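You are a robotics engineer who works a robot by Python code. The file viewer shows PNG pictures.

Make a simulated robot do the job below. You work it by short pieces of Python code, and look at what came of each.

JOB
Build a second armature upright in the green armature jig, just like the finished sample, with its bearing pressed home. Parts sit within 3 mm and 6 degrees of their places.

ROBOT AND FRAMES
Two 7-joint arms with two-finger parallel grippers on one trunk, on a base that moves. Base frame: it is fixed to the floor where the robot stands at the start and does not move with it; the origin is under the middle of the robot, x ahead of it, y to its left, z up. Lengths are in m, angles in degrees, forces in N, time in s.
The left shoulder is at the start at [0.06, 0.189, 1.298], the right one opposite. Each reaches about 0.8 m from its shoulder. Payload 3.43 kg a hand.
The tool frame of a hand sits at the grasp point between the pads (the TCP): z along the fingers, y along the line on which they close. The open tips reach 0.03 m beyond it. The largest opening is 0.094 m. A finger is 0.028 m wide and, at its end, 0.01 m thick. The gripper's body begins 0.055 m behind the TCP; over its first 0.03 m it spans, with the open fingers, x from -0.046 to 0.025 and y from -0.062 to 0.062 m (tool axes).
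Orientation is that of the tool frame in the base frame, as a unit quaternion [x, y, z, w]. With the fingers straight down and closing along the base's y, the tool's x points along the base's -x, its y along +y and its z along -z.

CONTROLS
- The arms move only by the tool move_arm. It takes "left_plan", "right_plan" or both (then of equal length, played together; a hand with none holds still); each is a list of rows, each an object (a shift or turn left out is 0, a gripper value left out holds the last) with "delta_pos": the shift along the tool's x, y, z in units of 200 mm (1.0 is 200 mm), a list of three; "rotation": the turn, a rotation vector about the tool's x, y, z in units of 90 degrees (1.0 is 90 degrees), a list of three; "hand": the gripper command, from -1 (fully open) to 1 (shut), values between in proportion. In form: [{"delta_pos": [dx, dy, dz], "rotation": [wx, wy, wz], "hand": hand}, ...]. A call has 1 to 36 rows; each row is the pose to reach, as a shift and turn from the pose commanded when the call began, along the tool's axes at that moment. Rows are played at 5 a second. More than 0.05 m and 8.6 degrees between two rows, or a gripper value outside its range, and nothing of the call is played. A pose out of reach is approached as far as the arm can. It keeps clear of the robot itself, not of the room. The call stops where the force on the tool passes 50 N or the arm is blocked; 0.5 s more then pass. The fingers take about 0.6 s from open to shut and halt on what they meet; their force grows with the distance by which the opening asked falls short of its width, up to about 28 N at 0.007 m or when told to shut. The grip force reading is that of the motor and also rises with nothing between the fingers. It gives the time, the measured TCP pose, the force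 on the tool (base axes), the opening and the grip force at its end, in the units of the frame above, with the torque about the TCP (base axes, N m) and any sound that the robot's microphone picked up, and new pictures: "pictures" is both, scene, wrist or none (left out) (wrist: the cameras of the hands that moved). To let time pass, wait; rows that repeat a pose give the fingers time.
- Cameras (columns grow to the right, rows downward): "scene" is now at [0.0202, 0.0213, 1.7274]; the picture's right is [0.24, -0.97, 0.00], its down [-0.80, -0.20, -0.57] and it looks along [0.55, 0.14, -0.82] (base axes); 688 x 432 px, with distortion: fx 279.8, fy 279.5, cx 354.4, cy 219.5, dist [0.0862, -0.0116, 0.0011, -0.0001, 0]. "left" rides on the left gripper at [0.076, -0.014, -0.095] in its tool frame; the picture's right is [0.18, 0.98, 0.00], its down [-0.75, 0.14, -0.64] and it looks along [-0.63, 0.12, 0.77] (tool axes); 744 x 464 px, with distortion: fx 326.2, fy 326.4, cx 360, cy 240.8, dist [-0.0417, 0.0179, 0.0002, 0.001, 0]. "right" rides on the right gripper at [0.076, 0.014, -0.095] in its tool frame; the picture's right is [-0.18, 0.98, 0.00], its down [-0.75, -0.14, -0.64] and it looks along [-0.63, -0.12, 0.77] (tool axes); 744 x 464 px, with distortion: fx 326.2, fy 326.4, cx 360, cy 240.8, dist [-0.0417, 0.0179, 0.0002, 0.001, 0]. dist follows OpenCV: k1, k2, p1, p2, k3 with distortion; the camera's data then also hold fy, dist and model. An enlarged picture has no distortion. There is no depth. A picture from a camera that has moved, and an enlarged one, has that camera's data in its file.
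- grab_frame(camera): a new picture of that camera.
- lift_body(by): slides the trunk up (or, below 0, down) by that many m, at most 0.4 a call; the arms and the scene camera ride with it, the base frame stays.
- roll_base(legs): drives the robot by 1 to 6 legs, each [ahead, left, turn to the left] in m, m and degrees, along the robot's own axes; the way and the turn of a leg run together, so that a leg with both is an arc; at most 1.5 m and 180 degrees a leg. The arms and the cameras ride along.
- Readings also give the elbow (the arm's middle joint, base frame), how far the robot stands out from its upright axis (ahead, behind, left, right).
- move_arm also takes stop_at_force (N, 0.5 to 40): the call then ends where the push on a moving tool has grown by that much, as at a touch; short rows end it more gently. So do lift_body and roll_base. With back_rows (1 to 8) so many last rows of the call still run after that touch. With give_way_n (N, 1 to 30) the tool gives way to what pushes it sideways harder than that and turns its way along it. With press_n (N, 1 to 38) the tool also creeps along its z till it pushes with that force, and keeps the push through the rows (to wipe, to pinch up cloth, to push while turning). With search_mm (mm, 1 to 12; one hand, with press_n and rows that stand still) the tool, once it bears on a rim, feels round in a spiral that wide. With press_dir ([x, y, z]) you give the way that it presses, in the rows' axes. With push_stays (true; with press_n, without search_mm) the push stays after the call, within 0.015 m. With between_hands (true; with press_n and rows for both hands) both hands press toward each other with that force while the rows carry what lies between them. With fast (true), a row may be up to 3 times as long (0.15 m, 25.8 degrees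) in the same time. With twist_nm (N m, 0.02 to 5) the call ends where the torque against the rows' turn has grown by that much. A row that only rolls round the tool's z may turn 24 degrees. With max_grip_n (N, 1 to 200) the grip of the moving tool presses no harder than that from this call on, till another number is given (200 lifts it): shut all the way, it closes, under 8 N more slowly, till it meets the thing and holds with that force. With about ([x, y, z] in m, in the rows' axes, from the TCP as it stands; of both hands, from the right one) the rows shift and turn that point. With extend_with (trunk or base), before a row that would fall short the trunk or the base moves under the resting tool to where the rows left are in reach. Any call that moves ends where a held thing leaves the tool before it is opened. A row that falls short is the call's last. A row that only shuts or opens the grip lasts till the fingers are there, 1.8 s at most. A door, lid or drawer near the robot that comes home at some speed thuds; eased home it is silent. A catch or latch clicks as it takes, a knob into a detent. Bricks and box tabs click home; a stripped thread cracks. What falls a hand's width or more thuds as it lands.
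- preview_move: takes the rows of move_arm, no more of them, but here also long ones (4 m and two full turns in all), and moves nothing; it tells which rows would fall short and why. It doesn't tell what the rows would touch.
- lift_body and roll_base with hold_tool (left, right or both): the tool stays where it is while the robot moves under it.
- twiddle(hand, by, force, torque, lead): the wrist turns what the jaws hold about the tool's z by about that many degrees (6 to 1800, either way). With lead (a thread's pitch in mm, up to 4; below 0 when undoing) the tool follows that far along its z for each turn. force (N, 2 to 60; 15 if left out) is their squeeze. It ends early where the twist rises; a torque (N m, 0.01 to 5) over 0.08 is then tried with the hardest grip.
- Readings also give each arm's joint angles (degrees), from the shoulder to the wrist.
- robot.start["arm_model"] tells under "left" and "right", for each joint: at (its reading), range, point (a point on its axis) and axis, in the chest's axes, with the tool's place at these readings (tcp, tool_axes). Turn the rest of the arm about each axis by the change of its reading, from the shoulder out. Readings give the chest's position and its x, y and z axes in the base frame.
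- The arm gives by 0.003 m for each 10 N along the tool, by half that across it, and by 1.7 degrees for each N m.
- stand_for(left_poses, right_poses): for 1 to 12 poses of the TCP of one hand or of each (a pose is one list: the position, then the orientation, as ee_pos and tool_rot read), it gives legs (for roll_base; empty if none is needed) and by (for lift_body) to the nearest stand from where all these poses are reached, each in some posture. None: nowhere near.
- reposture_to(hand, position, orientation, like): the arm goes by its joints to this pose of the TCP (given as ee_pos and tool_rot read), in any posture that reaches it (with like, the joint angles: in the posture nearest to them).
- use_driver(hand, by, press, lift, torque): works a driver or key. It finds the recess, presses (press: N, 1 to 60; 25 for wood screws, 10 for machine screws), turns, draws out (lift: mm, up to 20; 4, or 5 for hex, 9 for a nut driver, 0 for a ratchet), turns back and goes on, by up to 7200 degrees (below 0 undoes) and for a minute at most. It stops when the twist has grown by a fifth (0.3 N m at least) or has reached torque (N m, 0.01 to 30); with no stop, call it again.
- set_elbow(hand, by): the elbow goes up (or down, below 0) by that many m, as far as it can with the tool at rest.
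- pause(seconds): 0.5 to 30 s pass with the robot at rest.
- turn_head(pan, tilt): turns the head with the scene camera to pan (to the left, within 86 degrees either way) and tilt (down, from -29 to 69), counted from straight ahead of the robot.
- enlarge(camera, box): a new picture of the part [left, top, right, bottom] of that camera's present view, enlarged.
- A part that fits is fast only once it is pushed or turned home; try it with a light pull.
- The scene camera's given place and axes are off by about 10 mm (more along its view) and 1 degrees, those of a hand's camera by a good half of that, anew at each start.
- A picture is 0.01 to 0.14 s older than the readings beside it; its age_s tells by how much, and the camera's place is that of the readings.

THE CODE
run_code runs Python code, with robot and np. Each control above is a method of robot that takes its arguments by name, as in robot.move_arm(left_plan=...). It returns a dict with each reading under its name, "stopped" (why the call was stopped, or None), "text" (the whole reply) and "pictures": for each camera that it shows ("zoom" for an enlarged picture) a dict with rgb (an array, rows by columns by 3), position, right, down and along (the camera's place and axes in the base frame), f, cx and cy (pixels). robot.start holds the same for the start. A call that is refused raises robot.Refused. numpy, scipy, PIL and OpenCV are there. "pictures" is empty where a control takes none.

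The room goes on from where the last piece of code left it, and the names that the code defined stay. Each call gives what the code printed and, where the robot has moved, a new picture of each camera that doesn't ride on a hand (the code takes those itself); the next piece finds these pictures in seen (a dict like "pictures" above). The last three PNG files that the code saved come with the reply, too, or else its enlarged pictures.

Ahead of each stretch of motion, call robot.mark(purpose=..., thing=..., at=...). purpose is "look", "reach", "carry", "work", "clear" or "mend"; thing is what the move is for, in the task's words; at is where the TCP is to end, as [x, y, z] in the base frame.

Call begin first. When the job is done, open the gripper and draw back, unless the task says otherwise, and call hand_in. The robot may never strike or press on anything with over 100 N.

Request:
begin()

```text
The code runs in /workdir/runs/start0.
time: 0.0
left_ee_pos: [0.3569, 0.3316, 1.0736]
left_tool_rot: [0.0, 1.0, -0.001, -0.001]
left_wrist_force: [-0.7, -0.6, 0.0]
left_torque: [0.02, 0.0, 0.0]
left_gripper_width: 0.094
left_grasp_force: 0.1
left_joint angles: [25.4, 24.9, 22.6, 113.4, 0.0, 19.2, -25.4]
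left_elbow: [0.2479, 0.2761, 1.5239]
right_ee_pos: [0.2854, 0.0251, 1.1308]
right_tool_rot: [0.0, 1.0, -0.001, -0.001]
right_wrist_force: [-0.5, -0.5, -0.5]
right_torque: [0.02, 0.05, -0.03]
right_gripper_width: 0.0941
right_grasp_force: 0.0
right_joint angles: [-43.4, 14.3, 20.2, 119.0, 0.0, 26.5, 43.4]
right_elbow: [0.1717, -0.0789, 1.5642]
trunk travel left (down, up): [-0.87, 0.12]
robot x, y, heading: [0.0009, -0.004, 0.2]
stands out: [0.41, 0.23, 0.393, 0.28]
chest position: [0.0019, 0.0013, 1.2971]
chest axes: [[1.0, 0.0, -0.0011], [0.0, 1.0, -0.0011], [0.0011, 0.0011, 1.0]]
head pan, tilt: [14.0, 55.1]
at 0 s; pictures: scene
```

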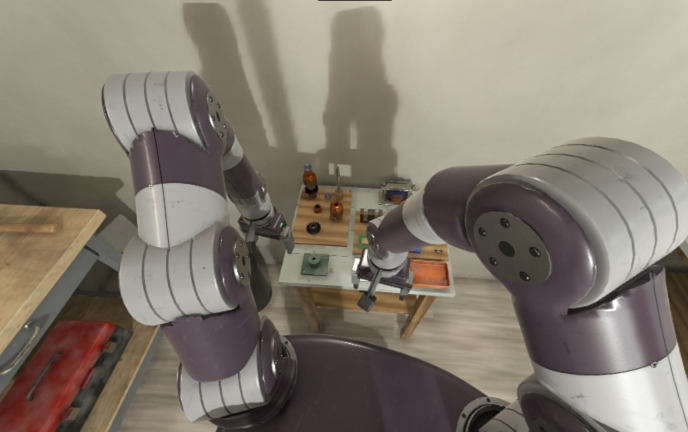

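```python
from PIL import Image
import cv2
print(robot.start.keys())
def sv(p,n): Image.fromarray(np.asarray(p['rgb']).astype(np.uint8)).save(n)
z=robot.enlarge(camera='scene',box=[270,150,470,310])
print(z['text'])
Z0=z['pictures']['zoom']; print({k:v for k,v in Z0.items() if k!='rgb'}, Z0['rgb'].shape)
sv(Z0,'z0.png')
L0=robot.grab_frame(camera='left')['pictures']['left']; sv(L0,'l0.png')
R0=robot.grab_frame(camera='right')['pictures']['right']; sv(R0,'r0.png')
print({k:v for k,v in R0.items() if k!='rgb'})
```

```text
dict_keys(['stopped', 'text', 'time', 'left_ee_pos', 'left_tool_rot', 'left_wrist_force', 'left_torque', 'left_gripper_width', 'left_grasp_force', 'left_joint angles', 'left_elbow', 'right_ee_pos', 'right_tool_rot', 'right_wrist_force', 'right_torque', 'right_gripper_width', 'right_grasp_force', 'right_joint angles', 'right_elbow', 'trunk travel left (down, up)', 'robot x, y, heading', 'stands out', 'chest position', 'chest axes', 'head pan, tilt', 'pictures', 'arm_model'])
2.73 times; it has an f, cx and cy of its own
{'position': array([0.0202, 0.0213, 1.7274]), 'right': array([ 2.415e-01, -9.704e-01,  8.000e-04]), 'down': array([-0.7964, -0.1986, -0.5712]), 'along': array([ 0.5545,  0.1373, -0.8208]), 'f': 762.5, 'cx': 302.6, 'cy': 188.6, 'age_s': 0.053} (433, 688, 3)
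{'position': array([0.2095, 0.0394, 1.2253]), 'right': array([ 0.1842,  0.9829, -0.0015]), 'down': array([ 0.7537, -0.1403,  0.6422]), 'along': array([ 0.6309, -0.1195, -0.7665]), 'f': 326.2, 'cx': 360.0, 'cy': 240.8, 'fy': 326.4, 'dist': array([-0.0417,  0.0179,  0.0002,  0.001 ,  0.    ]), 'model': 'radial', 'age_s': 0.037}
at 0 s; pictures: z0.png, l0.png, r0.png
```

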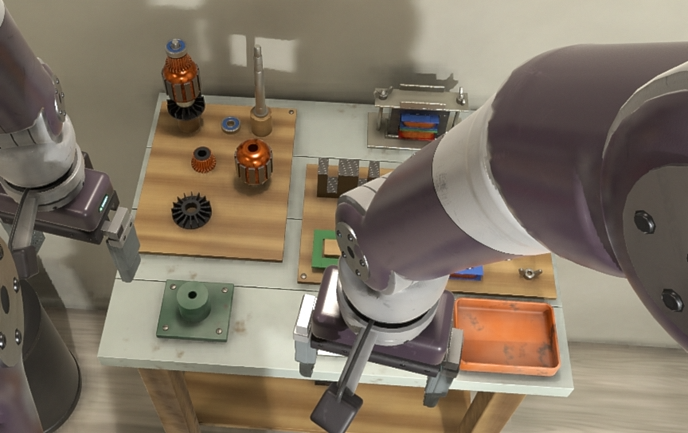

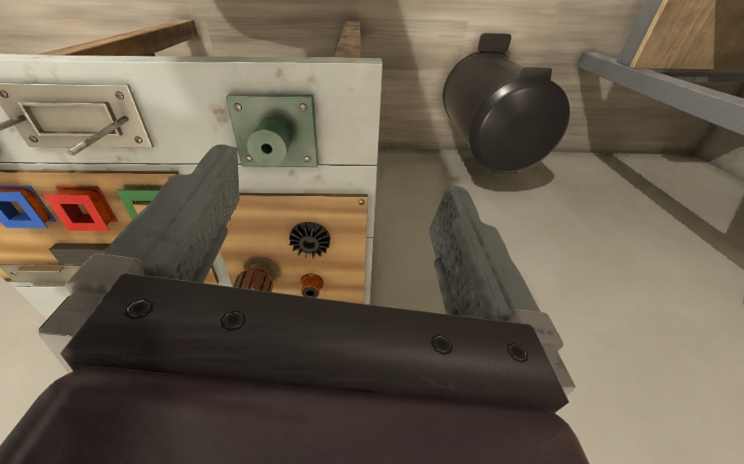

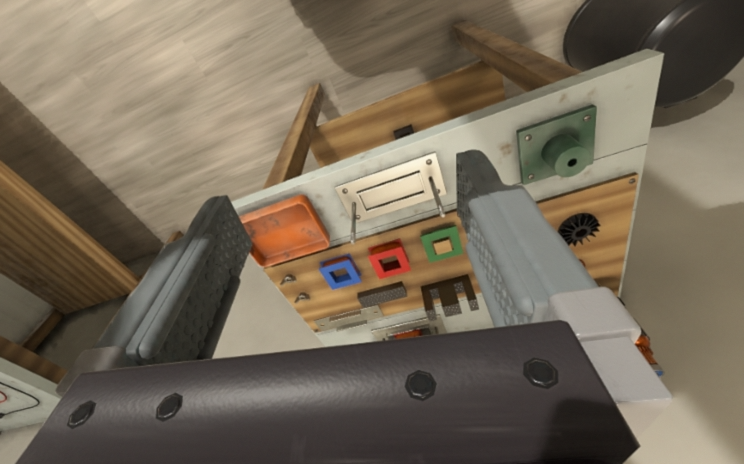

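```python
def zoom(cam,box,n):
    z=robot.enlarge(camera=cam,box=box)
    p=z['pictures']['zoom']; sv(p,n); print(n,z['text'],p['f'],p['cx'],p['cy'],p['rgb'].shape)
    return p
Z1=zoom('scene',[295,158,355,204],'z1.png')
Z2=zoom('scene',[295,192,360,240],'z2.png')
Z3=zoom('scene',[285,240,350,285],'z3.png')
print(robot.start['arm_model'])
```

```text
z1.png 9.44 times; it has an f, cx and cy of its own 2640.9 620.1 579.2 (433, 688, 3)
z2.png 9.03 times; it has an f, cx and cy of its own 2525.9 585.7 247.9 (433, 688, 3)
z3.png 9.65 times; it has an f, cx and cy of its own 2700.1 697.9 -196.5 (433, 688, 3)
{'left': {'at': [25.37, 24.88, 22.57, 113.35, -0.01, 19.21, -25.37], 'range': [[-129.0, 129.0], [-18.0, 155.0], [-26.0, 95.0], [2.0, 147.0], [-164.0, 164.0], [-115.0, 55.0], [-172.0, 172.0]], 'point': [[0.0587, 0.1876, -0.0993], [0.0585, 0.1874, 0.0007], [0.1187, 0.2159, 0.1448], [0.2455, 0.276, 0.2268], [0.3009, 0.3023, 0.1566], [0.3558, 0.3284, -0.017], [0.3558, 0.3285, -0.087]], 'axis': [[-0.0011, -0.0011, 1.0], [-0.4284, 0.9036, 0.0005], [-0.4284, 0.9036, 0.0005], [-0.4284, 0.9036, 0.0005], [-0.2983, -0.1419, 0.9439], [-0.4283, 0.9036, 0.0005], [-0.0011, -0.0011, 1.0]], 'slides': [False, False, False, False, False, False, False], 'tcp': [0.356, 0.3286, -0.222], 'tool_axes': [[-1.0, 0.0001, -0.0011], [0.0001, 1.0, 0.0011], [0.0011, 0.0011, -1.0]]}, 'right': {'at': [-43.43, 14.25, 20.24, 119.01, 0.0, 26.5, 43.43], 'range': [[-129.0, 129.0], [-18.0, 155.0], [-26.0, 95.0], [2.0, 147.0], [-164.0, 164.0], [-115.0, 55.0], [-172.0, 172.0]], 'point': [[0.0587, -0.1901, -0.0997], [0.0585, -0.1902, 0.0003], [0.0868, -0.1635, 0.1542], [0.1727, -0.0822, 0.2656], [0.2233, -0.0342, 0.2037], [0.2831, 0.0224, 0.0393], [0.2832, 0.0225, -0.0307]], 'axis': [[0.0011, 0.0011, -1.0], [-0.6875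, 0.7262, 0.0], [-0.6875, 0.7262, 0.0], [-0.6875, 0.7262, 0.0], [0.3251, 0.3078, -0.8942], [-0.6875, 0.7262, 0.0], [0.0012, 0.0011, -1.0]], 'slides': [False, False, False, False, False, False, False], 'tcp': [0.2834, 0.0226, -0.1657], 'tool_axes': [[-1.0, 0.0, -0.0012], [0.0, 1.0, 0.0011], [0.0012, 0.0011, -1.0]]}}
at 0 s; pictures: z1.png, z2.png, z3.png
```

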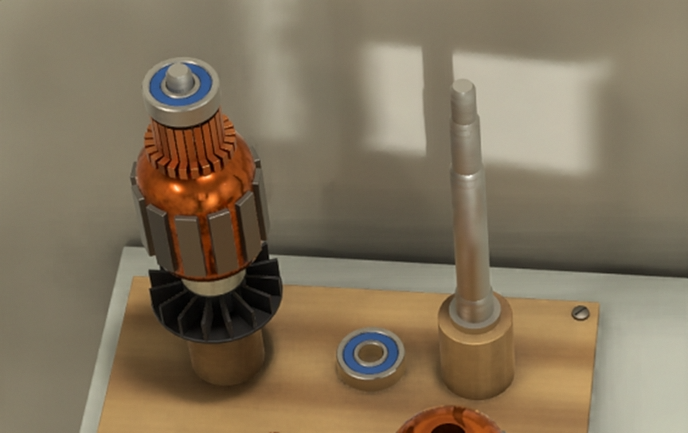

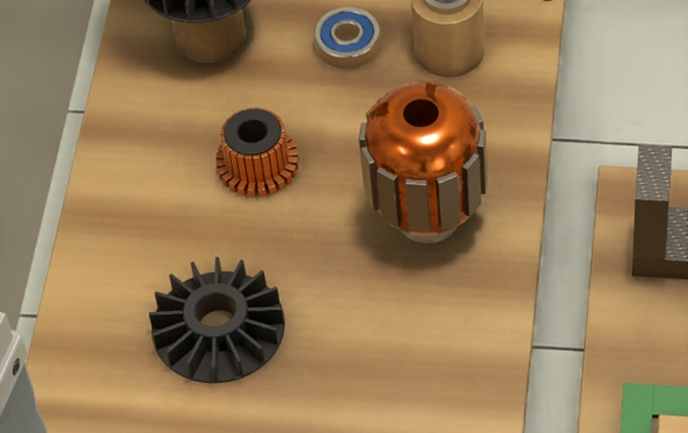

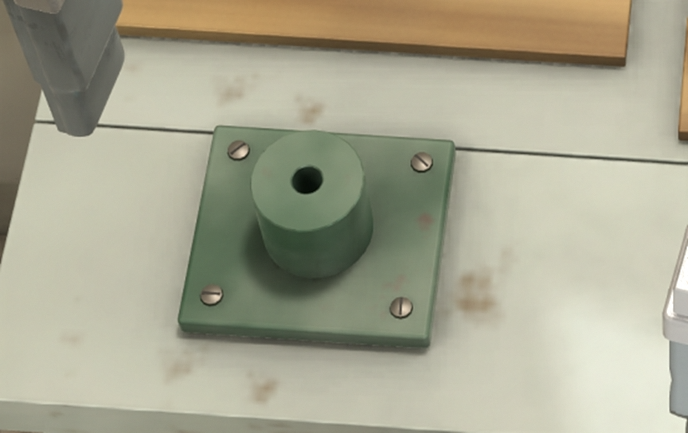

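```python
ZL1=zoom('left',[210,80,340,180],'zl1.png')
ZL2=zoom('left',[225,205,375,305],'zl2.png')
ZR1=zoom('right',[490,95,650,260],'zr1.png')
```

```text
zl1.png 4.50 times; it has an f, cx and cy of its own 1468.0 760.7 735.6 (462, 744, 3)
zl2.png 4.58 times; it has an f, cx and cy of its own 1494.3 649.7 165.1 (462, 744, 3)
zr1.png 2.74 times; it has an f, cx and cy of its own 893.2 -212.7 408.2 (462, 744, 3)
at 0 s; pictures: zl1.png, zl2.png, zr1.png
```

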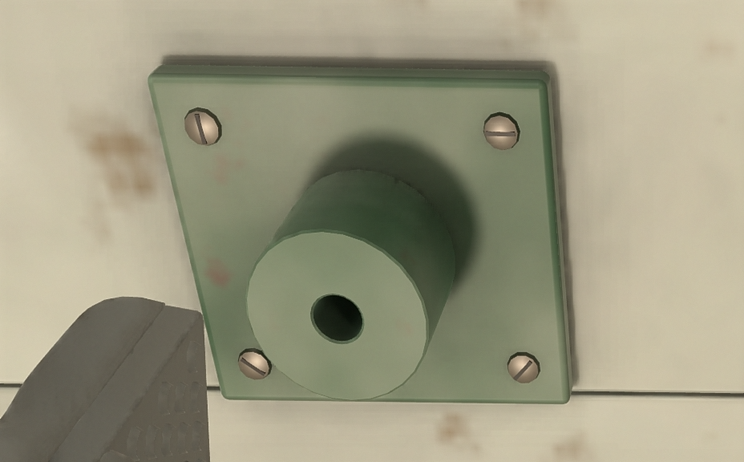

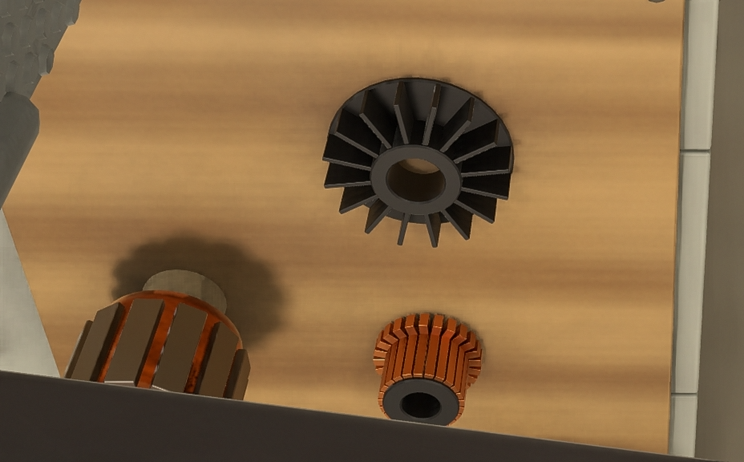

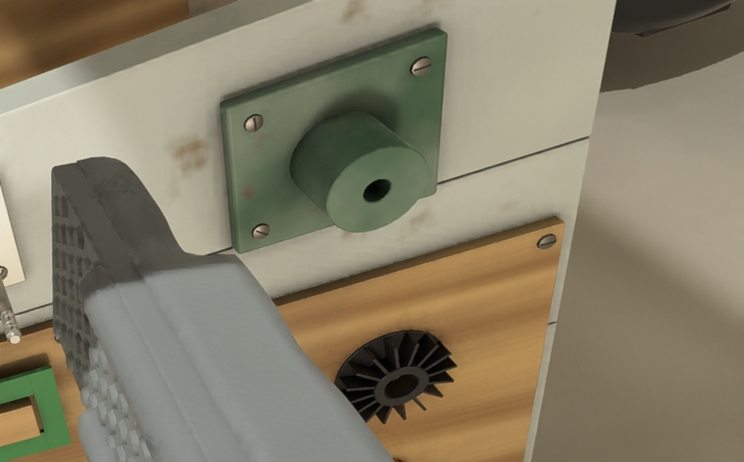

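```python
np.set_printoptions(precision=4,suppress=True)
def ray(p,uv):
    u,v=uv
    if p.get('dist') is not None and np.any(p['dist']):
        K=np.array([[p['f'],0,p['cx']],[0,p.get('fy',p['f']),p['cy']],[0,0,1]])
        x,y=cv2.undistortPoints(np.array([[[u,v]]],float),K,np.array(p['dist'])).ravel()
    else:
        x,y=(u-p['cx'])/p['f'],(v-p['cy'])/p['f']
    d=np.array(p['along'])+x*np.array(p['right'])+y*np.array(p['down'])
    return np.array(p['position'],float),d/np.linalg.norm(d)
def tri(obs):
    A=np.zeros((3,3));b=np.zeros(3);rs=[ray(p,uv) for p,uv in obs]
    for o,d in rs:
        M=np.eye(3)-np.outer(d,d);A+=M;b+=M@o
    X=np.linalg.solve(A,b)
    return X,np.array([np.linalg.norm(np.cross(X-o,d))*1000 for o,d in rs])
def onz(p,uv,z):
    o,d=ray(p,uv);return o+d*(z-o[2])/d[2]
def proj(p,X):
    X=np.atleast_2d(X)-p['position']
    c=np.stack([X@p['right'],X@p['down'],X@p['along']],1)
    K=np.array([[p['f'],0,p['cx']],[0,p.get('fy',p['f']),p['cy']],[0,0,1]])
    return cv2.projectPoints(c,np.zeros(3),np.zeros(3),K,np.array(p.get('dist',np.zeros(5)),float))[0].reshape(-1,2)
P={'jig':[(ZL1,(337,318.5)),(ZR1,(376.5,190)),(Z3,(307,180))],
's_nr':[(ZL1,(202,127)),(ZR1,(253.5,123)),(Z3,(401,307))],
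's_nl':[(ZL1,(501,131)),(ZR1,(421,66.5)),(Z3,(211,295))],
's_fr':[(ZL1,(254,364)),(ZR1,(261,231)),(Z3,(422,161))],
's_fl':[(ZL1,(523,368)),(Z3,(238,150))],
'fan':[(ZL2,(416,180)),(ZR1,(402,386)),(Z2,(215,310))],
'com':[(ZL2,(421,405)),(Z2,(253,131))]}
for k,o in P.items():
    print(k,*tri(o), *tri(o[:2]))
```

```text
jig [0.4182 0.2542 0.878 ] [ 7.3433  5.7531 12.321 ] [0.4262 0.2528 0.8753] [1.3541 1.3541]
s_nr [0.3986 0.217  0.837 ] [ 8.3518  5.6494 13.6217] [0.4062 0.2151 0.8357] [1.6263 1.6263]
s_nl [0.3856 0.2824 0.8394] [ 9.541   4.7993 14.0735] [0.3926 0.28   0.8394] [2.6278 2.6278]
s_fr [0.4515 0.2263 0.8428] [ 6.6606  6.2116 11.9038] [0.4605 0.2251 0.8388] [0.707 0.707]
s_fl [0.4261 0.2904 0.8663] [9.1234 9.1234] [0.4261 0.2904 0.8663] [9.1234 9.1234]
fan [0.5445 0.3018 0.8648] [3.1562 6.669  8.4125] [0.5553 0.302  0.8579] [0.4917 0.4917]
com [0.6125 0.3118 0.8868] [0.3177 0.3177] [0.6125 0.3118 0.8868] [0.3177 0.3177]
at 0 s; pictures: none, as the robot has not moved
```

```python
ZL3=zoom('left',[0,60,190,180],'zl3.png')
ZR2=zoom('right',[270,145,490,335],'zr2.png')
Z4=zoom('scene',[345,195,455,300],'z4.png')
```

```text
zl3.png 3.73 times; it has an f, cx and cy of its own 1215.1 1382.1 691.0 (462, 744, 3)
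zr2.png 2.41 times; it has an f, cx and cy of its own 786.7 323.2 232.9 (462, 744, 3)
z4.png 4.15 times; it has an f, cx and cy of its own 1160.0 157.0 101.6 (433, 688, 3)
at 0 s; pictures: zl3.png, zr2.png, z4.png
```

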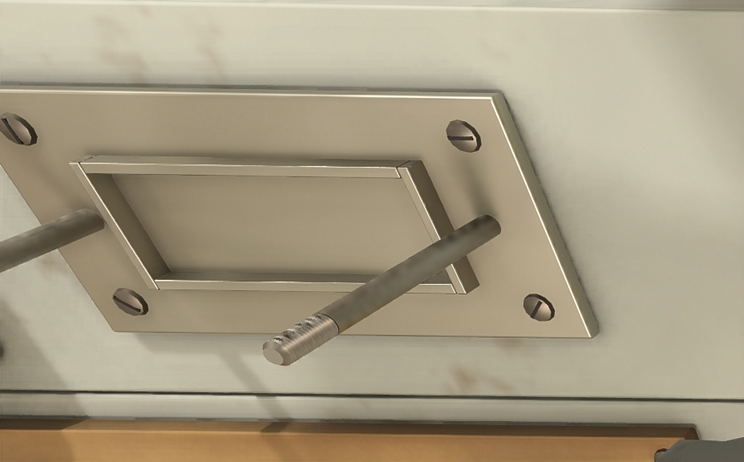

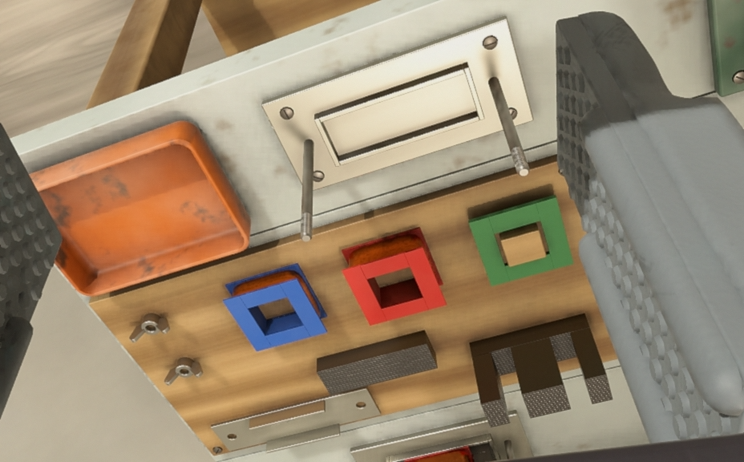

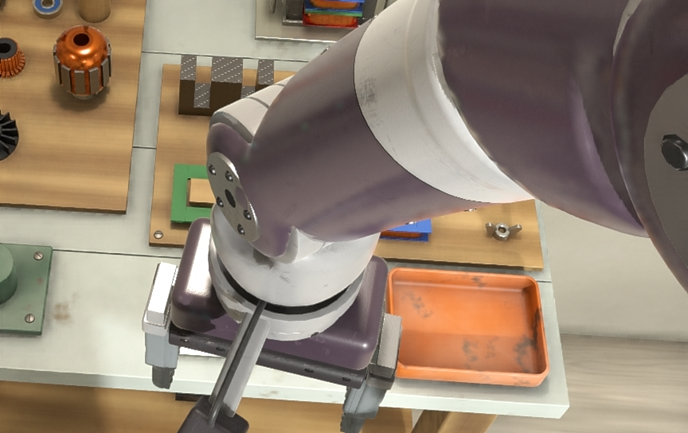

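```python
ZL4=zoom('left',[270,45,470,225],'zl4.png')
Z5=zoom('scene',[225,195,325,290],'z5.png')
ZR3=zoom('right',[560,35,720,200],'zr3.png')
```

```text
zl4.png 2.52 times; it has an f, cx and cy of its own 822.6 346.7 501.5 (462, 744, 3)
z5.png 4.58 times; it has an f, cx and cy of its own 1282.6 702.2 112.0 (433, 688, 3)
zr3.png 2.73 times; it has an f, cx and cy of its own 890.0 -346.0 574.4 (462, 744, 3)
at 0 s; pictures: zl4.png, z5.png, zr3.png
```

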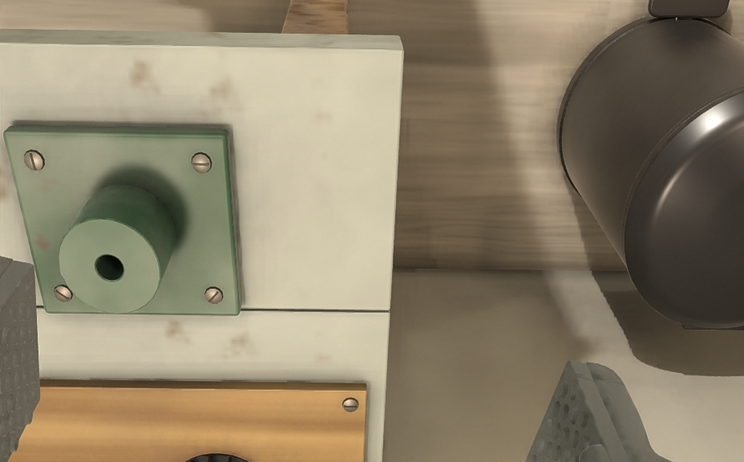

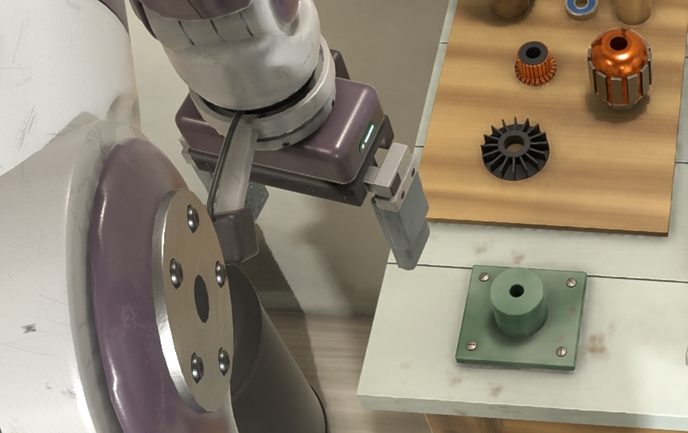

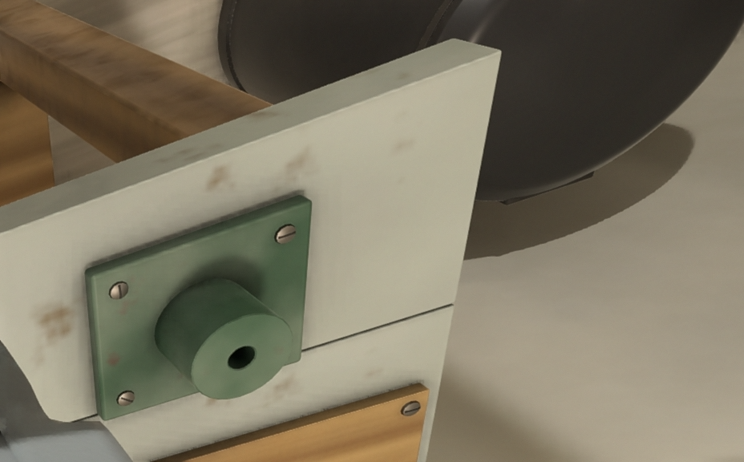

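```python
from scipy.spatial.transform import Rotation as Rot, Slerp
from scipy.optimize import least_squares
for p in (Z0,Z1,Z2,Z3,Z4,Z5): p['cam']='scene'
for p in (L0,ZL1,ZL2,ZL3,ZL4): p['cam']='left'
for p in (R0,ZR1,ZR2,ZR3): p['cam']='right'
def zoom(cam,box,n):
    z=robot.enlarge(camera=cam,box=[int(round(b)) for b in box])
    p=z['pictures']['zoom']; p['cam']=cam; sv(p,n); print(n,z['text'][:10],p['f'],p['cx'],p['cy'])
    return p
def grab(cam,n):
    p=robot.grab_frame(camera=cam)['pictures'][cam]; p['cam']=cam; sv(p,n); return p
CAL={c:np.zeros(6) for c in('scene','left','right')}
def cor(p,cal=None):
    e=(cal or CAL)[p['cam']]
    M=np.stack([p['right'],p['down'],p['along']],1)
    M2=M@Rot.from_rotvec(e[:3]).as_matrix()
    q=dict(p); q['position']=np.array(p['position'])+M@e[3:]; q['right'],q['down'],q['along']=M2.T
    return q
P.update({'t_corner':[(ZL4,(404,51)),(ZR3,(502,51)),(Z5,(358,394))],
't_line':[(ZL4,(389.5,311.5)),(ZR3,(452.5,304))],
'b_screw':[(ZL4,(350,404.5)),(ZR3,(410.5,408.5))],
'p_nl':[(ZL3,(463,136)),(ZR2,(490,42.5))],
'p_nr':[(ZL3,(18,129.5)),(ZR2,(286.5,113.5))],
'p_fr':[(ZL3,(130,302)),(ZR2,(317.5,176))],
'p_fl':[(ZL3,(539,307)),(ZR2,(511,113.5))],
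'pin':[(ZL3,(275,354)),(ZR2,(523.5,171))],
'wing':[(ZR2,(150,327)),(Z4,(504,230))],
})
LEV=[['s_nr','s_nl','s_fr','s_fl'],['p_nl','p_nr','p_fr','p_fl'],['t_corner','t_line']]
def ba(P,LEV,verbose=True):
    names=list(P); cams=['scene','left','right']
    x0=np.concatenate([CAL[c] for c in cams]+[tri([(cor(p),uv) for p,uv in P[n]])[0] for n in names])
    def res(x):
        cal={c:x[6*i:6*i+6] for i,c in enumerate(cams)}
        X={n:x[18+3*i:21+3*i] for i,n in enumerate(names)}
        r=[]
        for n in names:
            for p,uv in P[n]:
                r+=list((proj(cor(p,cal),X[n])[0]-uv)/(0.7+p['f']*0.0004))
        for c in cams:
            s=1 if c=='scene' else .55
            r+=list(cal[c][:3]/np.radians(.7*s))+list(cal[c][3:]/(np.array([.007,.007,.012])*s))
        for g in LEV:
            zs=np.array([X[n][2] for n in g]); r+=list((zs-zs.mean())/0.0002)
        return np.array(r)
    s=least_squares(res,x0,x_scale=0.001)
    sd=np.sqrt(np.diag(np.linalg.inv(s.jac.T@s.jac)))
    for i,c in enumerate(cams):
        CAL[c]=s.x[6*i:6*i+6]; print(c,np.degrees(CAL[c][:3]),CAL[c][3:]*1000,'sd',np.degrees(sd[6*i:6*i+3]),sd[6*i+3:6*i+6]*1000)
    X={n:s.x[18+3*i:21+3*i] for i,n in enumerate(names)}
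    if verbose:
        for i,n in enumerate(names): print(n,X[n],(sd[18+3*i:21+3*i]*1000).round(1),[np.linalg.norm(proj(cor(p),X[n])[0]-uv).round(1) for p,uv in P[n]])
    return X
X=ba(P,LEV)
zb=X['b_screw'][2]-0.001
c1=cor(Z1);c2=cor(Z2)
def height(p,uv,xy):
    o,d=ray(p,uv); t=((np.array(xy)-o[:2])@d[:2])/(d[:2]@d[:2]); return o+t*d
def mmpx(p,Xp): return 1000*np.linalg.norm(Xp-p['position'])/p['f']
hb=onz(c1,(477,369),zb); print('holder',hb,mmpx(c1,hb))
for n,uv in dict(htop=(476,317),collar=(475,311),s14=(474,291),s12=(468,166),s10=(465,117),top=(463,87)).items(): print(n,height(c1,uv,hb[:2]))
sb=onz(c1,(229,358),zb); print('sample',sb)
for n,uv in dict(top=(179,71),brg=(181,82),fan=(216,291)).items(): print(n,height(c1,uv,sb[:2]))
print('bearing',onz(c1,(370,353),zb+.007))
print('core base',onz(c2,(427,220),zb)); 
print('core top',height(c2,(421,111),onz(c2,(427,220),zb)[:2]))
print('fan base',onz(c2,(218,326),zb+.002))
```

```text
scene [ 0.5312  0.4099 -0.5159] [ 6.077  -6.0623  9.3637] sd [0.3272 0.3419 0.2948] [5.61   5.361  8.7022]
left [ 0.0337  0.2872 -0.3982] [ 2.1548  0.8344 -9.1141] sd [0.2666 0.2496 0.2442] [3.4042 2.8495 4.9243]
right [ 0.019  -0.5145  0.4845] [-0.7018 -2.4907  6.0216] sd [0.2636 0.2929 0.2459] [3.2657 2.8549 4.5246]
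jig [0.4315 0.2509 0.8648] [5.3 3.3 7.4] [np.float64(0.3), np.float64(0.4), np.float64(0.6)]
s_nr [0.409  0.2119 0.8276] [5.1 3.2 7.9] [np.float64(0.2), np.float64(0.4), np.float64(0.4)]
s_nl [0.3966 0.2793 0.8276] [5.  3.5 7.9] [np.float64(0.1), np.float64(0.4), np.float64(0.8)]
s_fr [0.4665 0.2223 0.8277] [5.8 3.3 7.9] [np.float64(0.3), np.float64(0.3), np.float64(0.8)]
s_fl [0.4542 0.2897 0.8277] [5.6 3.6 7.9] [np.float64(0.3), np.float64(0.9)]
fan [0.5716 0.3043 0.8397] [7.2 3.9 8. ] [np.float64(0.1), np.float64(0.1), np.float64(0.4)]
com [0.659  0.3156 0.8501] [8.7 4.1 8.2] [np.float64(0.1), np.float64(0.2)]
t_corner [0.3427 0.3523 0.8158] [4.5 4.1 8.2] [np.float64(0.3), np.float64(0.6), np.float64(1.8)]
t_line [0.4524 0.3716 0.8157] [5.7 4.4 8.3] [np.float64(0.5), np.float64(0.4)]
b_screw [0.5011 0.3623 0.826 ] [6.3 4.4 8.3] [np.float64(0.2), np.float64(0.2)]
p_nl [0.4212 0.0882 0.8228] [5.3 3.4 8.1] [np.float64(0.2), np.float64(0.3)]
p_nr [ 0.4431 -0.0309  0.8228] [5.7 4.6 8.1] [np.float64(0.3), np.float64(0.4)]
p_fr [ 0.4907 -0.0226  0.8228] [6.2 4.6 8.1] [np.float64(0.4), np.float64(0.5)]
p_fl [0.4686 0.097  0.8228] [5.9 3.4 8.1] [np.float64(0.2), np.float64(0.3)]
pin [0.4453 0.0887 0.9099] [5.4 3.3 6.8] [np.float64(0.2), np.float64(0.3)]
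wing [ 0.5921 -0.1659  0.8303] [ 9.2  6.7 10.2] [np.float64(0.4), np.float64(0.6)]
holder [0.7469 0.2525 0.825 ] 0.44372453249135274
htop [0.7471 0.2519 0.8598]
collar [0.747  0.2522 0.8637]
s14 [0.747  0.2522 0.8766]
s12 [0.747  0.2521 0.9519]
s10 [0.7469 0.2523 0.9793]
top [0.7469 0.2525 0.9955]
sample [0.7251 0.3603 0.825 ]
top [0.7248 0.3609 0.9978]
brg [0.7248 0.3608 0.9919]
fan [0.7247 0.361  0.8696]
bearing [0.7381 0.2987 0.832 ]
core base [0.6494 0.2346 0.825 ]
core top [0.6496 0.2341 0.9018]
fan base [0.5721 0.3044 0.827 ]
at 0 s; pictures: none, as the robot has not moved
```

```python
F1=zoom('left',[100,135,260,295],'f1.png')
F2=zoom('left',[410,175,560,335],'f2.png')
F3=zoom('scene',[340,245,425,320],'f3.png')
```

```text
f1.png 2.82 times 920.5 889.6 305.5
f2.png 2.85 times 928.7 12.1 189.8
f3.png 5.85 times 1636.4 180.7 -148.1
at 0 s; pictures: f1.png, f2.png, f3.png
```

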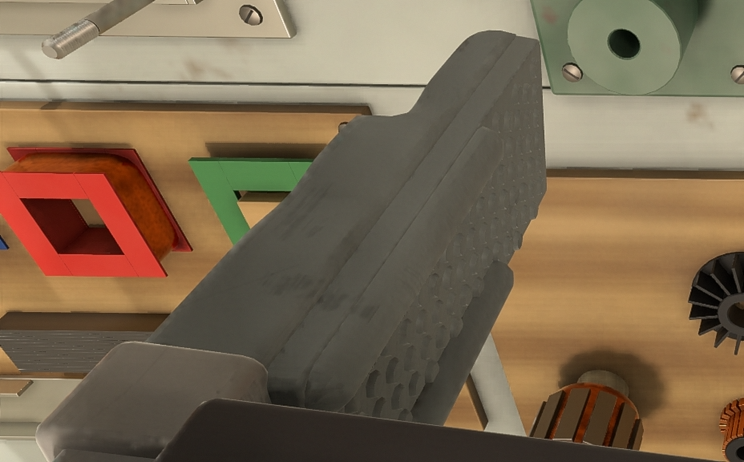

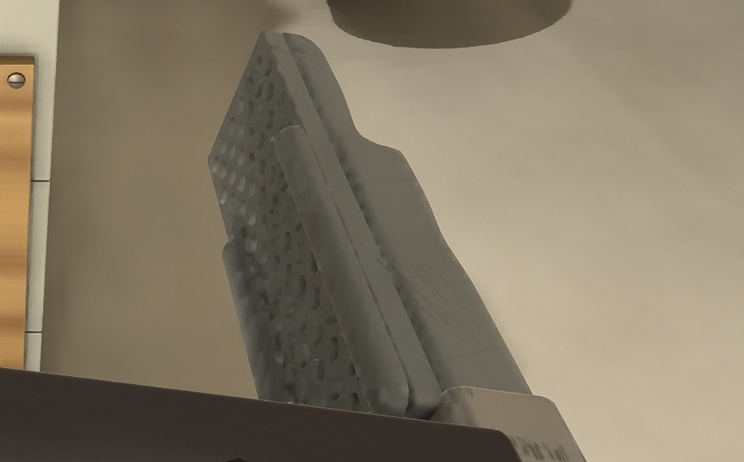

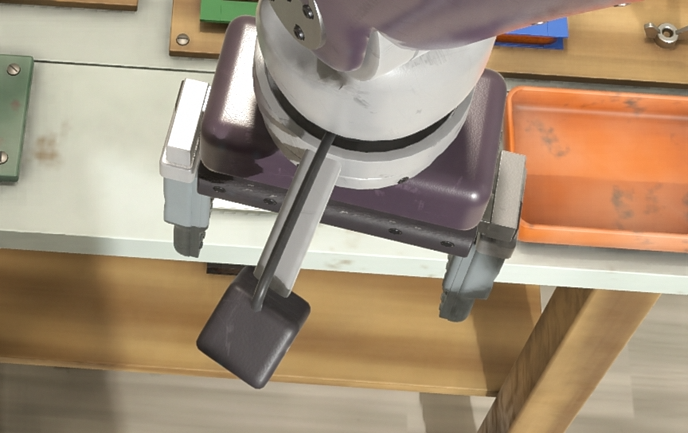

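```python
S=robot.start
p0=np.array(S['left_ee_pos']);R0m=Rot.from_quat(S['left_tool_rot']).as_matrix()
def totool(p,pos,R):
    q=dict(p); q['position']=R.T@(np.array(p['position'])-pos)
    for k in('right','down','along'): q[k]=R.T@np.array(p[k])
    return q
print({k:totool(F1,p0,R0m)[k] for k in('position','right','down','along')})
for f in (lambda p:p, cor):
  for p,y,uvs in ((F1,-.047,[(539,39),(547,190),(495,132),(512,268)]),(F2,.047,[(262,31),(208,160),(276,132),(226,243)])):
    q=totool(f(p),p0,R0m)
    for uv in uvs:
        o,d=ray(q,uv); print(uv,o+d*(y-o[1])/d[1])
  print()
def ori(tilt,yaw):
    # fingers lean toward heading yaw by tilt; camera on the low side
    t=np.radians(tilt)
    M=np.array([[-np.cos(t),0,np.sin(t)],[0,1,0],[-np.sin(t),0,-np.cos(t)]])
    return Rot.from_euler('z',yaw,degrees=True).as_matrix()@M
def pose(p,tilt,yaw): return [float(v) for v in list(p)+list(Rot.from_matrix(ori(tilt,yaw)).as_quat())]
for nm,ps in dict(
 a=[pose([.747,.252,1.04],0,0),pose([.738,.29,.855],20,100),pose([.43,.25,1.06],0,0),pose([.43,.25,.9],40,-45),pose([.57,.3,.86],40,-45)],
 b=[pose([.747,.252,1.02],40,0),pose([.725,.285,.855],30,55),pose([.43,.25,1.06],40,0),pose([.43,.25,.9],40,-45),pose([.57,.3,.86],40,-45)],
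 c=[pose([.747,.252,1.02],30,0),pose([.725,.285,.855],25,55),pose([.43,.25,1.09],20,0),pose([.43,.25,.9],40,-45),pose([.57,.3,.86],40,-45)]).items():
    r=robot.stand_for(left_poses=ps); print(nm,r['text'])
```

```text
{'position': array([ 0.0741, -0.0156, -0.0939]), 'right': array([0.1851, 0.9827, 0.    ]), 'down': array([-0.7525,  0.1417, -0.6432]), 'along': array([-0.632 ,  0.119 ,  0.7657])}
(539, 39) [ 0.0227 -0.047   0.007 ]
(547, 190) [ 0.0021 -0.047   0.0066]
(495, 132) [ 0.0197 -0.047  -0.0092]
(512, 268) [ 0.0007 -0.047  -0.0081]
(262, 31) [-0.0049  0.047   0.0586]
(208, 160) [-0.0366  0.047   0.059 ]
(276, 132) [-0.0115  0.047   0.0356]
(226, 243) [-0.0379  0.047   0.0351]

(539, 39) [ 0.0255 -0.047   0.0044]
(547, 190) [ 0.0034 -0.047   0.0046]
(495, 132) [ 0.0223 -0.047  -0.0125]
(512, 268) [ 0.0019 -0.047  -0.0108]
(262, 31) [0.0033 0.047  0.0471]
(208, 160) [-0.027   0.047   0.0468]
(276, 132) [-0.003   0.047   0.0245]
(226, 243) [-0.0282  0.047   0.0236]

a legs: [[0.225, -0.075, 0.0], [0.0, 0.0, -15.0]]
by: -0.1
b legs: [[0.15, -0.075, 0.0]]
by: -0.3
c legs: [[0.15, 0.0, 0.0]]
by: -0.1
at 0 s; pictures: scene
```

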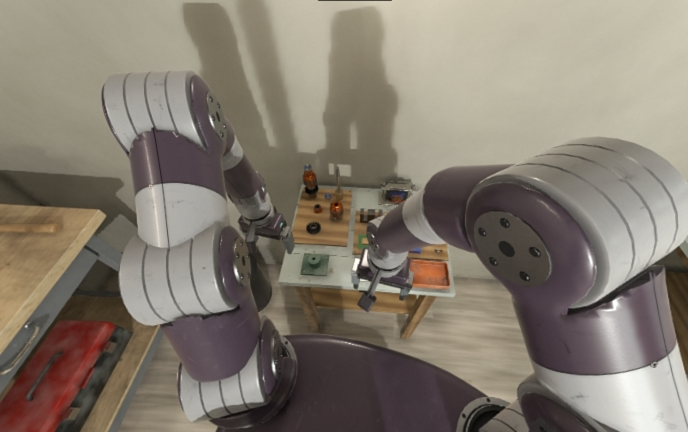

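```python
def zc(cam,c,h=30,n='tmp.png'):
    z=robot.enlarge(camera=cam,box=[int(round(v)) for v in (c[0]-h*1.6,c[1]-h,c[0]+h*1.6,c[1]+h)])
    p=z['pictures']['zoom']; p['cam']=cam
    if n!='tmp.png': sv(p,n)
    return p
def sheet(ps,n,gain=1.0,cols=2):
    ims=[np.clip(np.asarray(p['rgb']).astype(float)*gain,0,255).astype(np.uint8) for p in ps]
    while len(ims)%cols: ims.append(ims[0]*0)
    Image.fromarray(np.vstack([np.hstack(ims[i:i+cols]) for i in range(0,len(ims),cols)])).save(n)
G1=zc('left',(186,314),45);G2=zc('left',(480,348),45);G3=zc('right',(125,410),45);G4=zc('right',(480,378),50)
sheet([G1,G2,G3,G4],'g.png',2.0)
G5=zc('right',(230,230),50,'g5.png');G6=zc('right',(470,190),50,'g6.png')
print(L0['position'],F1['position'],G1['position'])
```

```text
[0.283  0.3162 1.1677] [0.283  0.3162 1.1677] [0.283  0.3162 1.1677]
at 0 s; pictures: g.png, g5.png, g6.png
```

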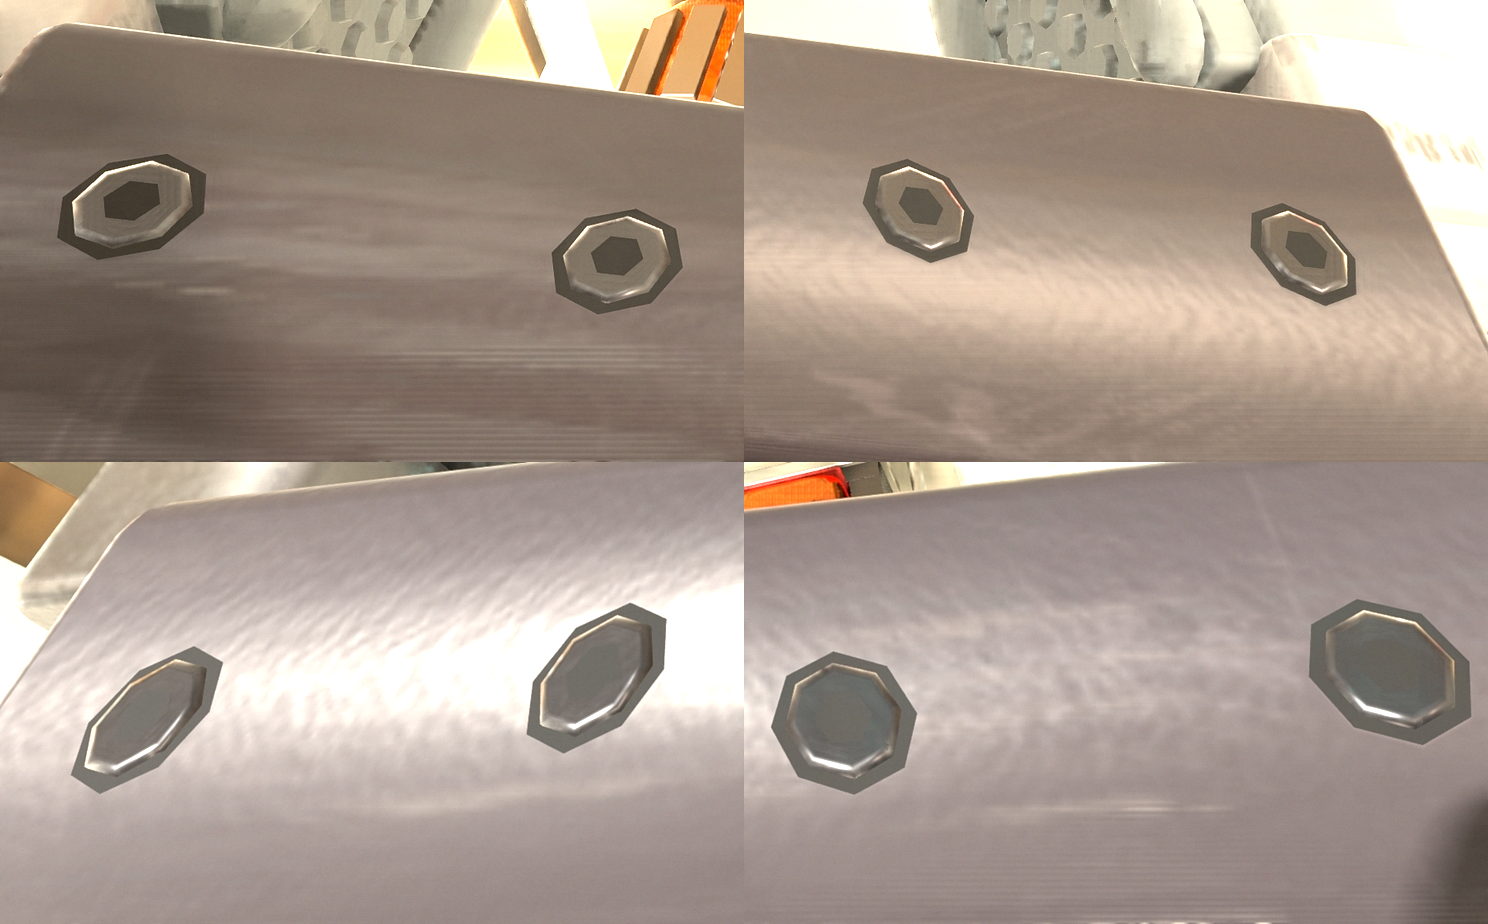

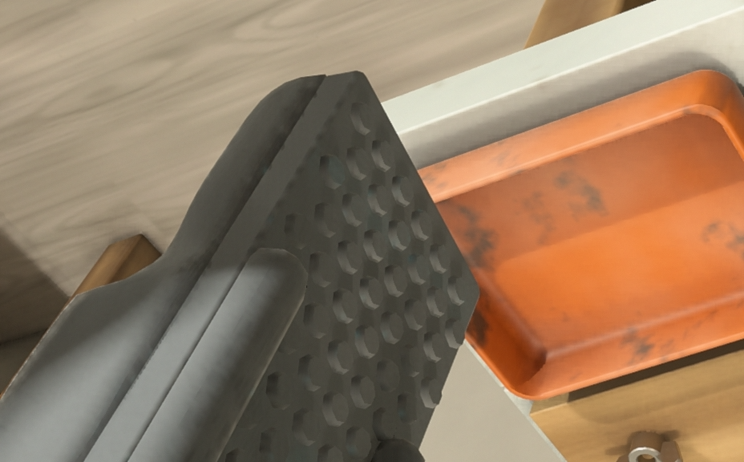

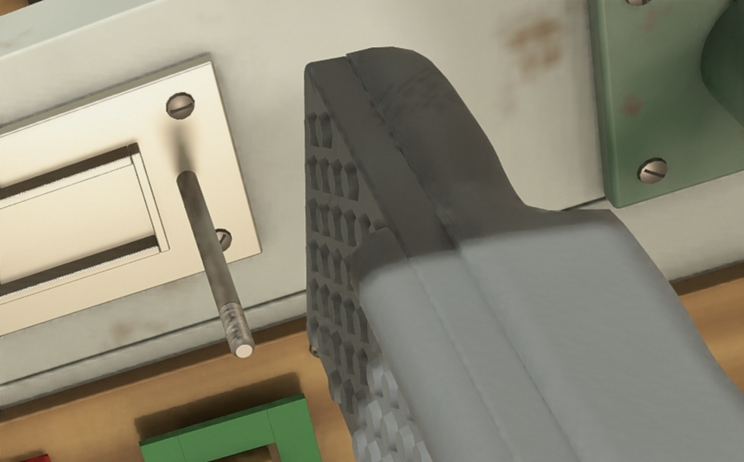

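```python
r=robot.grab_frame(camera='left'); print(r.keys(), r['text'])
pr=np.array(S['right_ee_pos']);Rr=Rot.from_quat(S['right_tool_rot']).as_matrix()
print({k:totool(G5,pr,Rr)[k] for k in('position','right','down','along')})
NOM={}
for c,s in(('left',1),('right',-1)):
    M=np.array([[0.1851*s,0.9827,0],[-0.7525,0.1417*s,-0.6432],[-0.632,0.119*s,0.7657]]).T
    U,_,Vt=np.linalg.svd(M); NOM[c]=(np.array([0.076,-0.0143*s,-0.095]),U@Vt)
def tp(p):
    q=dict(p); q['position']=NOM[p['cam']][0]; q['right'],q['down'],q['along']=NOM[p['cam']][1].T; return q
# g: screw x, z, y_outer, y_inner, y_off, tip halfwidth, tip z, pad offset
GF=[(G1,(132,207),'so',-1),(G1,(617.5,261.5),'si',-1),(G2,(918.5-744,211),'si',1),(G2,(1304-744,254.5),'so',1),
(G3,(147,720.5-462),'so',-1),(G3,(597,678-462),'si',-1),(G4,(844-744,723-462),'si',1),(G4,(1390-744,672-462),'so',1),
(F1,(539,39),'tp',-1),(F1,(547,190),'tm',-1),(F2,(262,31),'tp',1),(F2,(208,160),'tm',1),
(G5,(362,70),'tp',-1),(G5,(481,296),'tm',-1),(G6,(305,64),'tp',1),(G6,(307,326),'tm',1)]
def gpt(g,k,s):
    if k=='so': return np.array([g[0],s*g[2]+g[4],g[1]])
    if k=='si': return np.array([g[0],s*g[3]+g[4],g[1]])
    return np.array([g[5]*(1 if k=='tp' else -1),s*(.047+g[7]),g[6]])
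GG=np.array([.025,-.062,.04,.02,0,.013,.03,0])
def ba(P,LEV,verbose=True,psd=0.0003,asd=0.0005):
    global GG
    names=list(P); cams=['scene','left','right']
    key=lambda p:(p['cam'],)+tuple(np.round(p['position'],4))
    views=sorted({key(p) for n in names for p,uv in P[n]})
    n0=26+3*len(names)
    x0=np.concatenate([CAL[c] for c in cams]+[GG]+[tri([(cor(p),uv) for p,uv in P[n]])[0] for n in names]+[np.zeros(6*len(views))])
    def res(x):
        cal={c:x[6*i:6*i+6] for i,c in enumerate(cams)}; g=x[18:26]
        X={n:x[26+3*i:29+3*i] for i,n in enumerate(names)}
        V={v:x[n0+6*i:n0+6*i+6] for i,v in enumerate(views)}
        r=[];cache={}
        for p,uv,k,s in GF:
            r+=list((proj(cor(tp(p),cal),gpt(g,k,s))[0]-uv)/(1.0 if k[0]=='s' else 2.5))
        r+=[g[4]/.0002,(g[6]-.03)/.0007,g[7]/.0007]
        for n in names:
            for p,uv in P[n]:
                if id(p) not in cache: cache[id(p)]=cor(p,{p['cam']:cal[p['cam']]+V[key(p)]})
                r+=list((proj(cache[id(p)],X[n])[0]-uv)/(0.7+p['f']*0.0004))
        for c in cams:
            s=1 if c=='scene' else .6
            r+=list(cal[c][:3]/np.radians(1*s))+list(cal[c][3:]/(np.array([.01,.01,.016])*s))
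        for gl in LEV:
            zs=np.array([X[n][2] for n in gl]); r+=list((zs-zs.mean())/0.0002)
        for v in views: r+=list(V[v][:3]/asd)+list(V[v][3:]/psd)
        return np.array(r)
    s=least_squares(res,x0,x_scale=0.001,max_nfev=12)
    sd=np.sqrt(np.diag(np.linalg.inv(s.jac.T@s.jac)))
    GG=s.x[18:26]; print('cost',2*s.cost,len(s.fun)-len(s.x),'g',GG*1000,'gres',s.fun[:32].round(1))
    for i,c in enumerate(cams):
        CAL[c]=s.x[6*i:6*i+6]; print(c,np.degrees(CAL[c][:3]),CAL[c][3:]*1000,'sd',np.degrees(sd[6*i:6*i+3]),sd[6*i+3:6*i+6]*1000)
    X={n:s.x[26+3*i:29+3*i] for i,n in enumerate(names)}
    if verbose:
        for i,n in enumerate(names): print(n,X[n],(sd[26+3*i:29+3*i]*1000).round(1),[float(np.linalg.norm(proj(cor(p),X[n])[0]-uv).round(1)) for p,uv in P[n]])
        for i,v in enumerate(views): print(v[0],np.array(v[1:]),(s.x[n0+6*i:n0+6*i+6]*1000).round(2))
    return X
X=ba(P,LEV)
```

```text
dict_keys(['stopped', 'text', 'taken', 'pictures']) taken
{'position': array([ 0.0761,  0.0141, -0.0944]), 'right': array([-0.1842,  0.9829, -0.0008]), 'down': array([-0.7524, -0.1416, -0.6434]), 'along': array([-0.6324, -0.118 ,  0.7655])}
cost 20.68119648589411 65 g [ 24.3543 -62.4974  38.9137  21.3428  -0.0064  13.5776  29.9547   0.0879] gres [ 0.2 -0.1 -0.4  0.2  0.2 -0.1 -0.1 -0.   0.2 -0.1  0.   0.3 -0.5  0.
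  0.4 -0.2  0.2  0.4 -0.1  0.4  0.1 -0.4 -0.4  0.2 -0.5  0.4  0.2 -1.4
 -0.  -0.1  0.3  0.7]
scene [ 0.4692  0.086  -0.4388] [ 3.6365 -7.5995 17.6467] sd [0.3878 0.4003 0.2245] [7.0922 6.6204 4.171 ]
left [ 0.0054  0.4412 -0.3568] [ 7.6123  1.24   -6.4049] sd [0.2879 0.1027 0.058 ] [0.3038 0.8872 2.2017]
right [-0.0937 -0.4435  0.5362] [ 7.8714 -5.2131  7.4325] sd [0.2448 0.0774 0.0482] [0.2447 0.7712 2.0118]
jig [0.4312 0.2582 0.8654] [1.8 0.5 2.6] [0.8, 0.9, 0.2]
s_nr [0.4089 0.2196 0.8285] [1.8 0.5 2.7] [0.6, 0.6, 0.2]
s_nl [0.3966 0.2864 0.8285] [1.8 0.5 2.7] [0.5, 0.2, 0.9]
s_fr [0.466  0.23   0.8285] [2.  0.5 2.7] [0.4, 0.6, 0.7]
s_fl [0.4538 0.2968 0.8285] [2.  0.6 2.7] [0.7, 1.1]
fan [0.5702 0.3114 0.8406] [2.4 0.7 3. ] [0.1, 0.3, 0.1]
com [0.6565 0.3226 0.8512] [3.3 0.9 3.7] [0.2, 0.2]
t_corner [0.3431 0.3588 0.8168] [1.7 0.7 2.8] [0.6, 1.1, 1.5]
t_line [0.4519 0.3781 0.8168] [2.1 0.8 2.8] [0.3, 0.0]
b_screw [0.5002 0.3689 0.8271] [2.2 1.  3. ] [0.1, 0.3]
p_nl [0.4213 0.0968 0.8229] [2.  0.6 2.8] [0.4, 0.3]
p_nr [ 0.4431 -0.0212  0.8229] [2.1 0.9 2.8] [0.5, 0.5]
p_fr [ 0.4904 -0.013   0.823 ] [2.3 0.9 2.8] [0.4, 0.4]
p_fl [0.4684 0.1056 0.823 ] [2.1 0.6 2.8] [0.5, 0.7]
pin [0.445  0.0973 0.9098] [1.8 0.6 2.5] [0.3, 0.2]
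wing [ 0.5889 -0.1544  0.8328] [6.4 3.4 6.9] [0.4, 0.6]
left [0.283  0.3162 1.1677] [ 0.05  0.01  0.01  0.05 -0.05 -0.07]
right [0.2095 0.0394 1.2253] [-0.06 -0.08  0.03 -0.02  0.05  0.07]
scene [0.0202 0.0213 1.7274] [ 0.01  0.   -0.01  0.   -0.01  0.01]
at 0 s; pictures: none, as the robot has not moved
```

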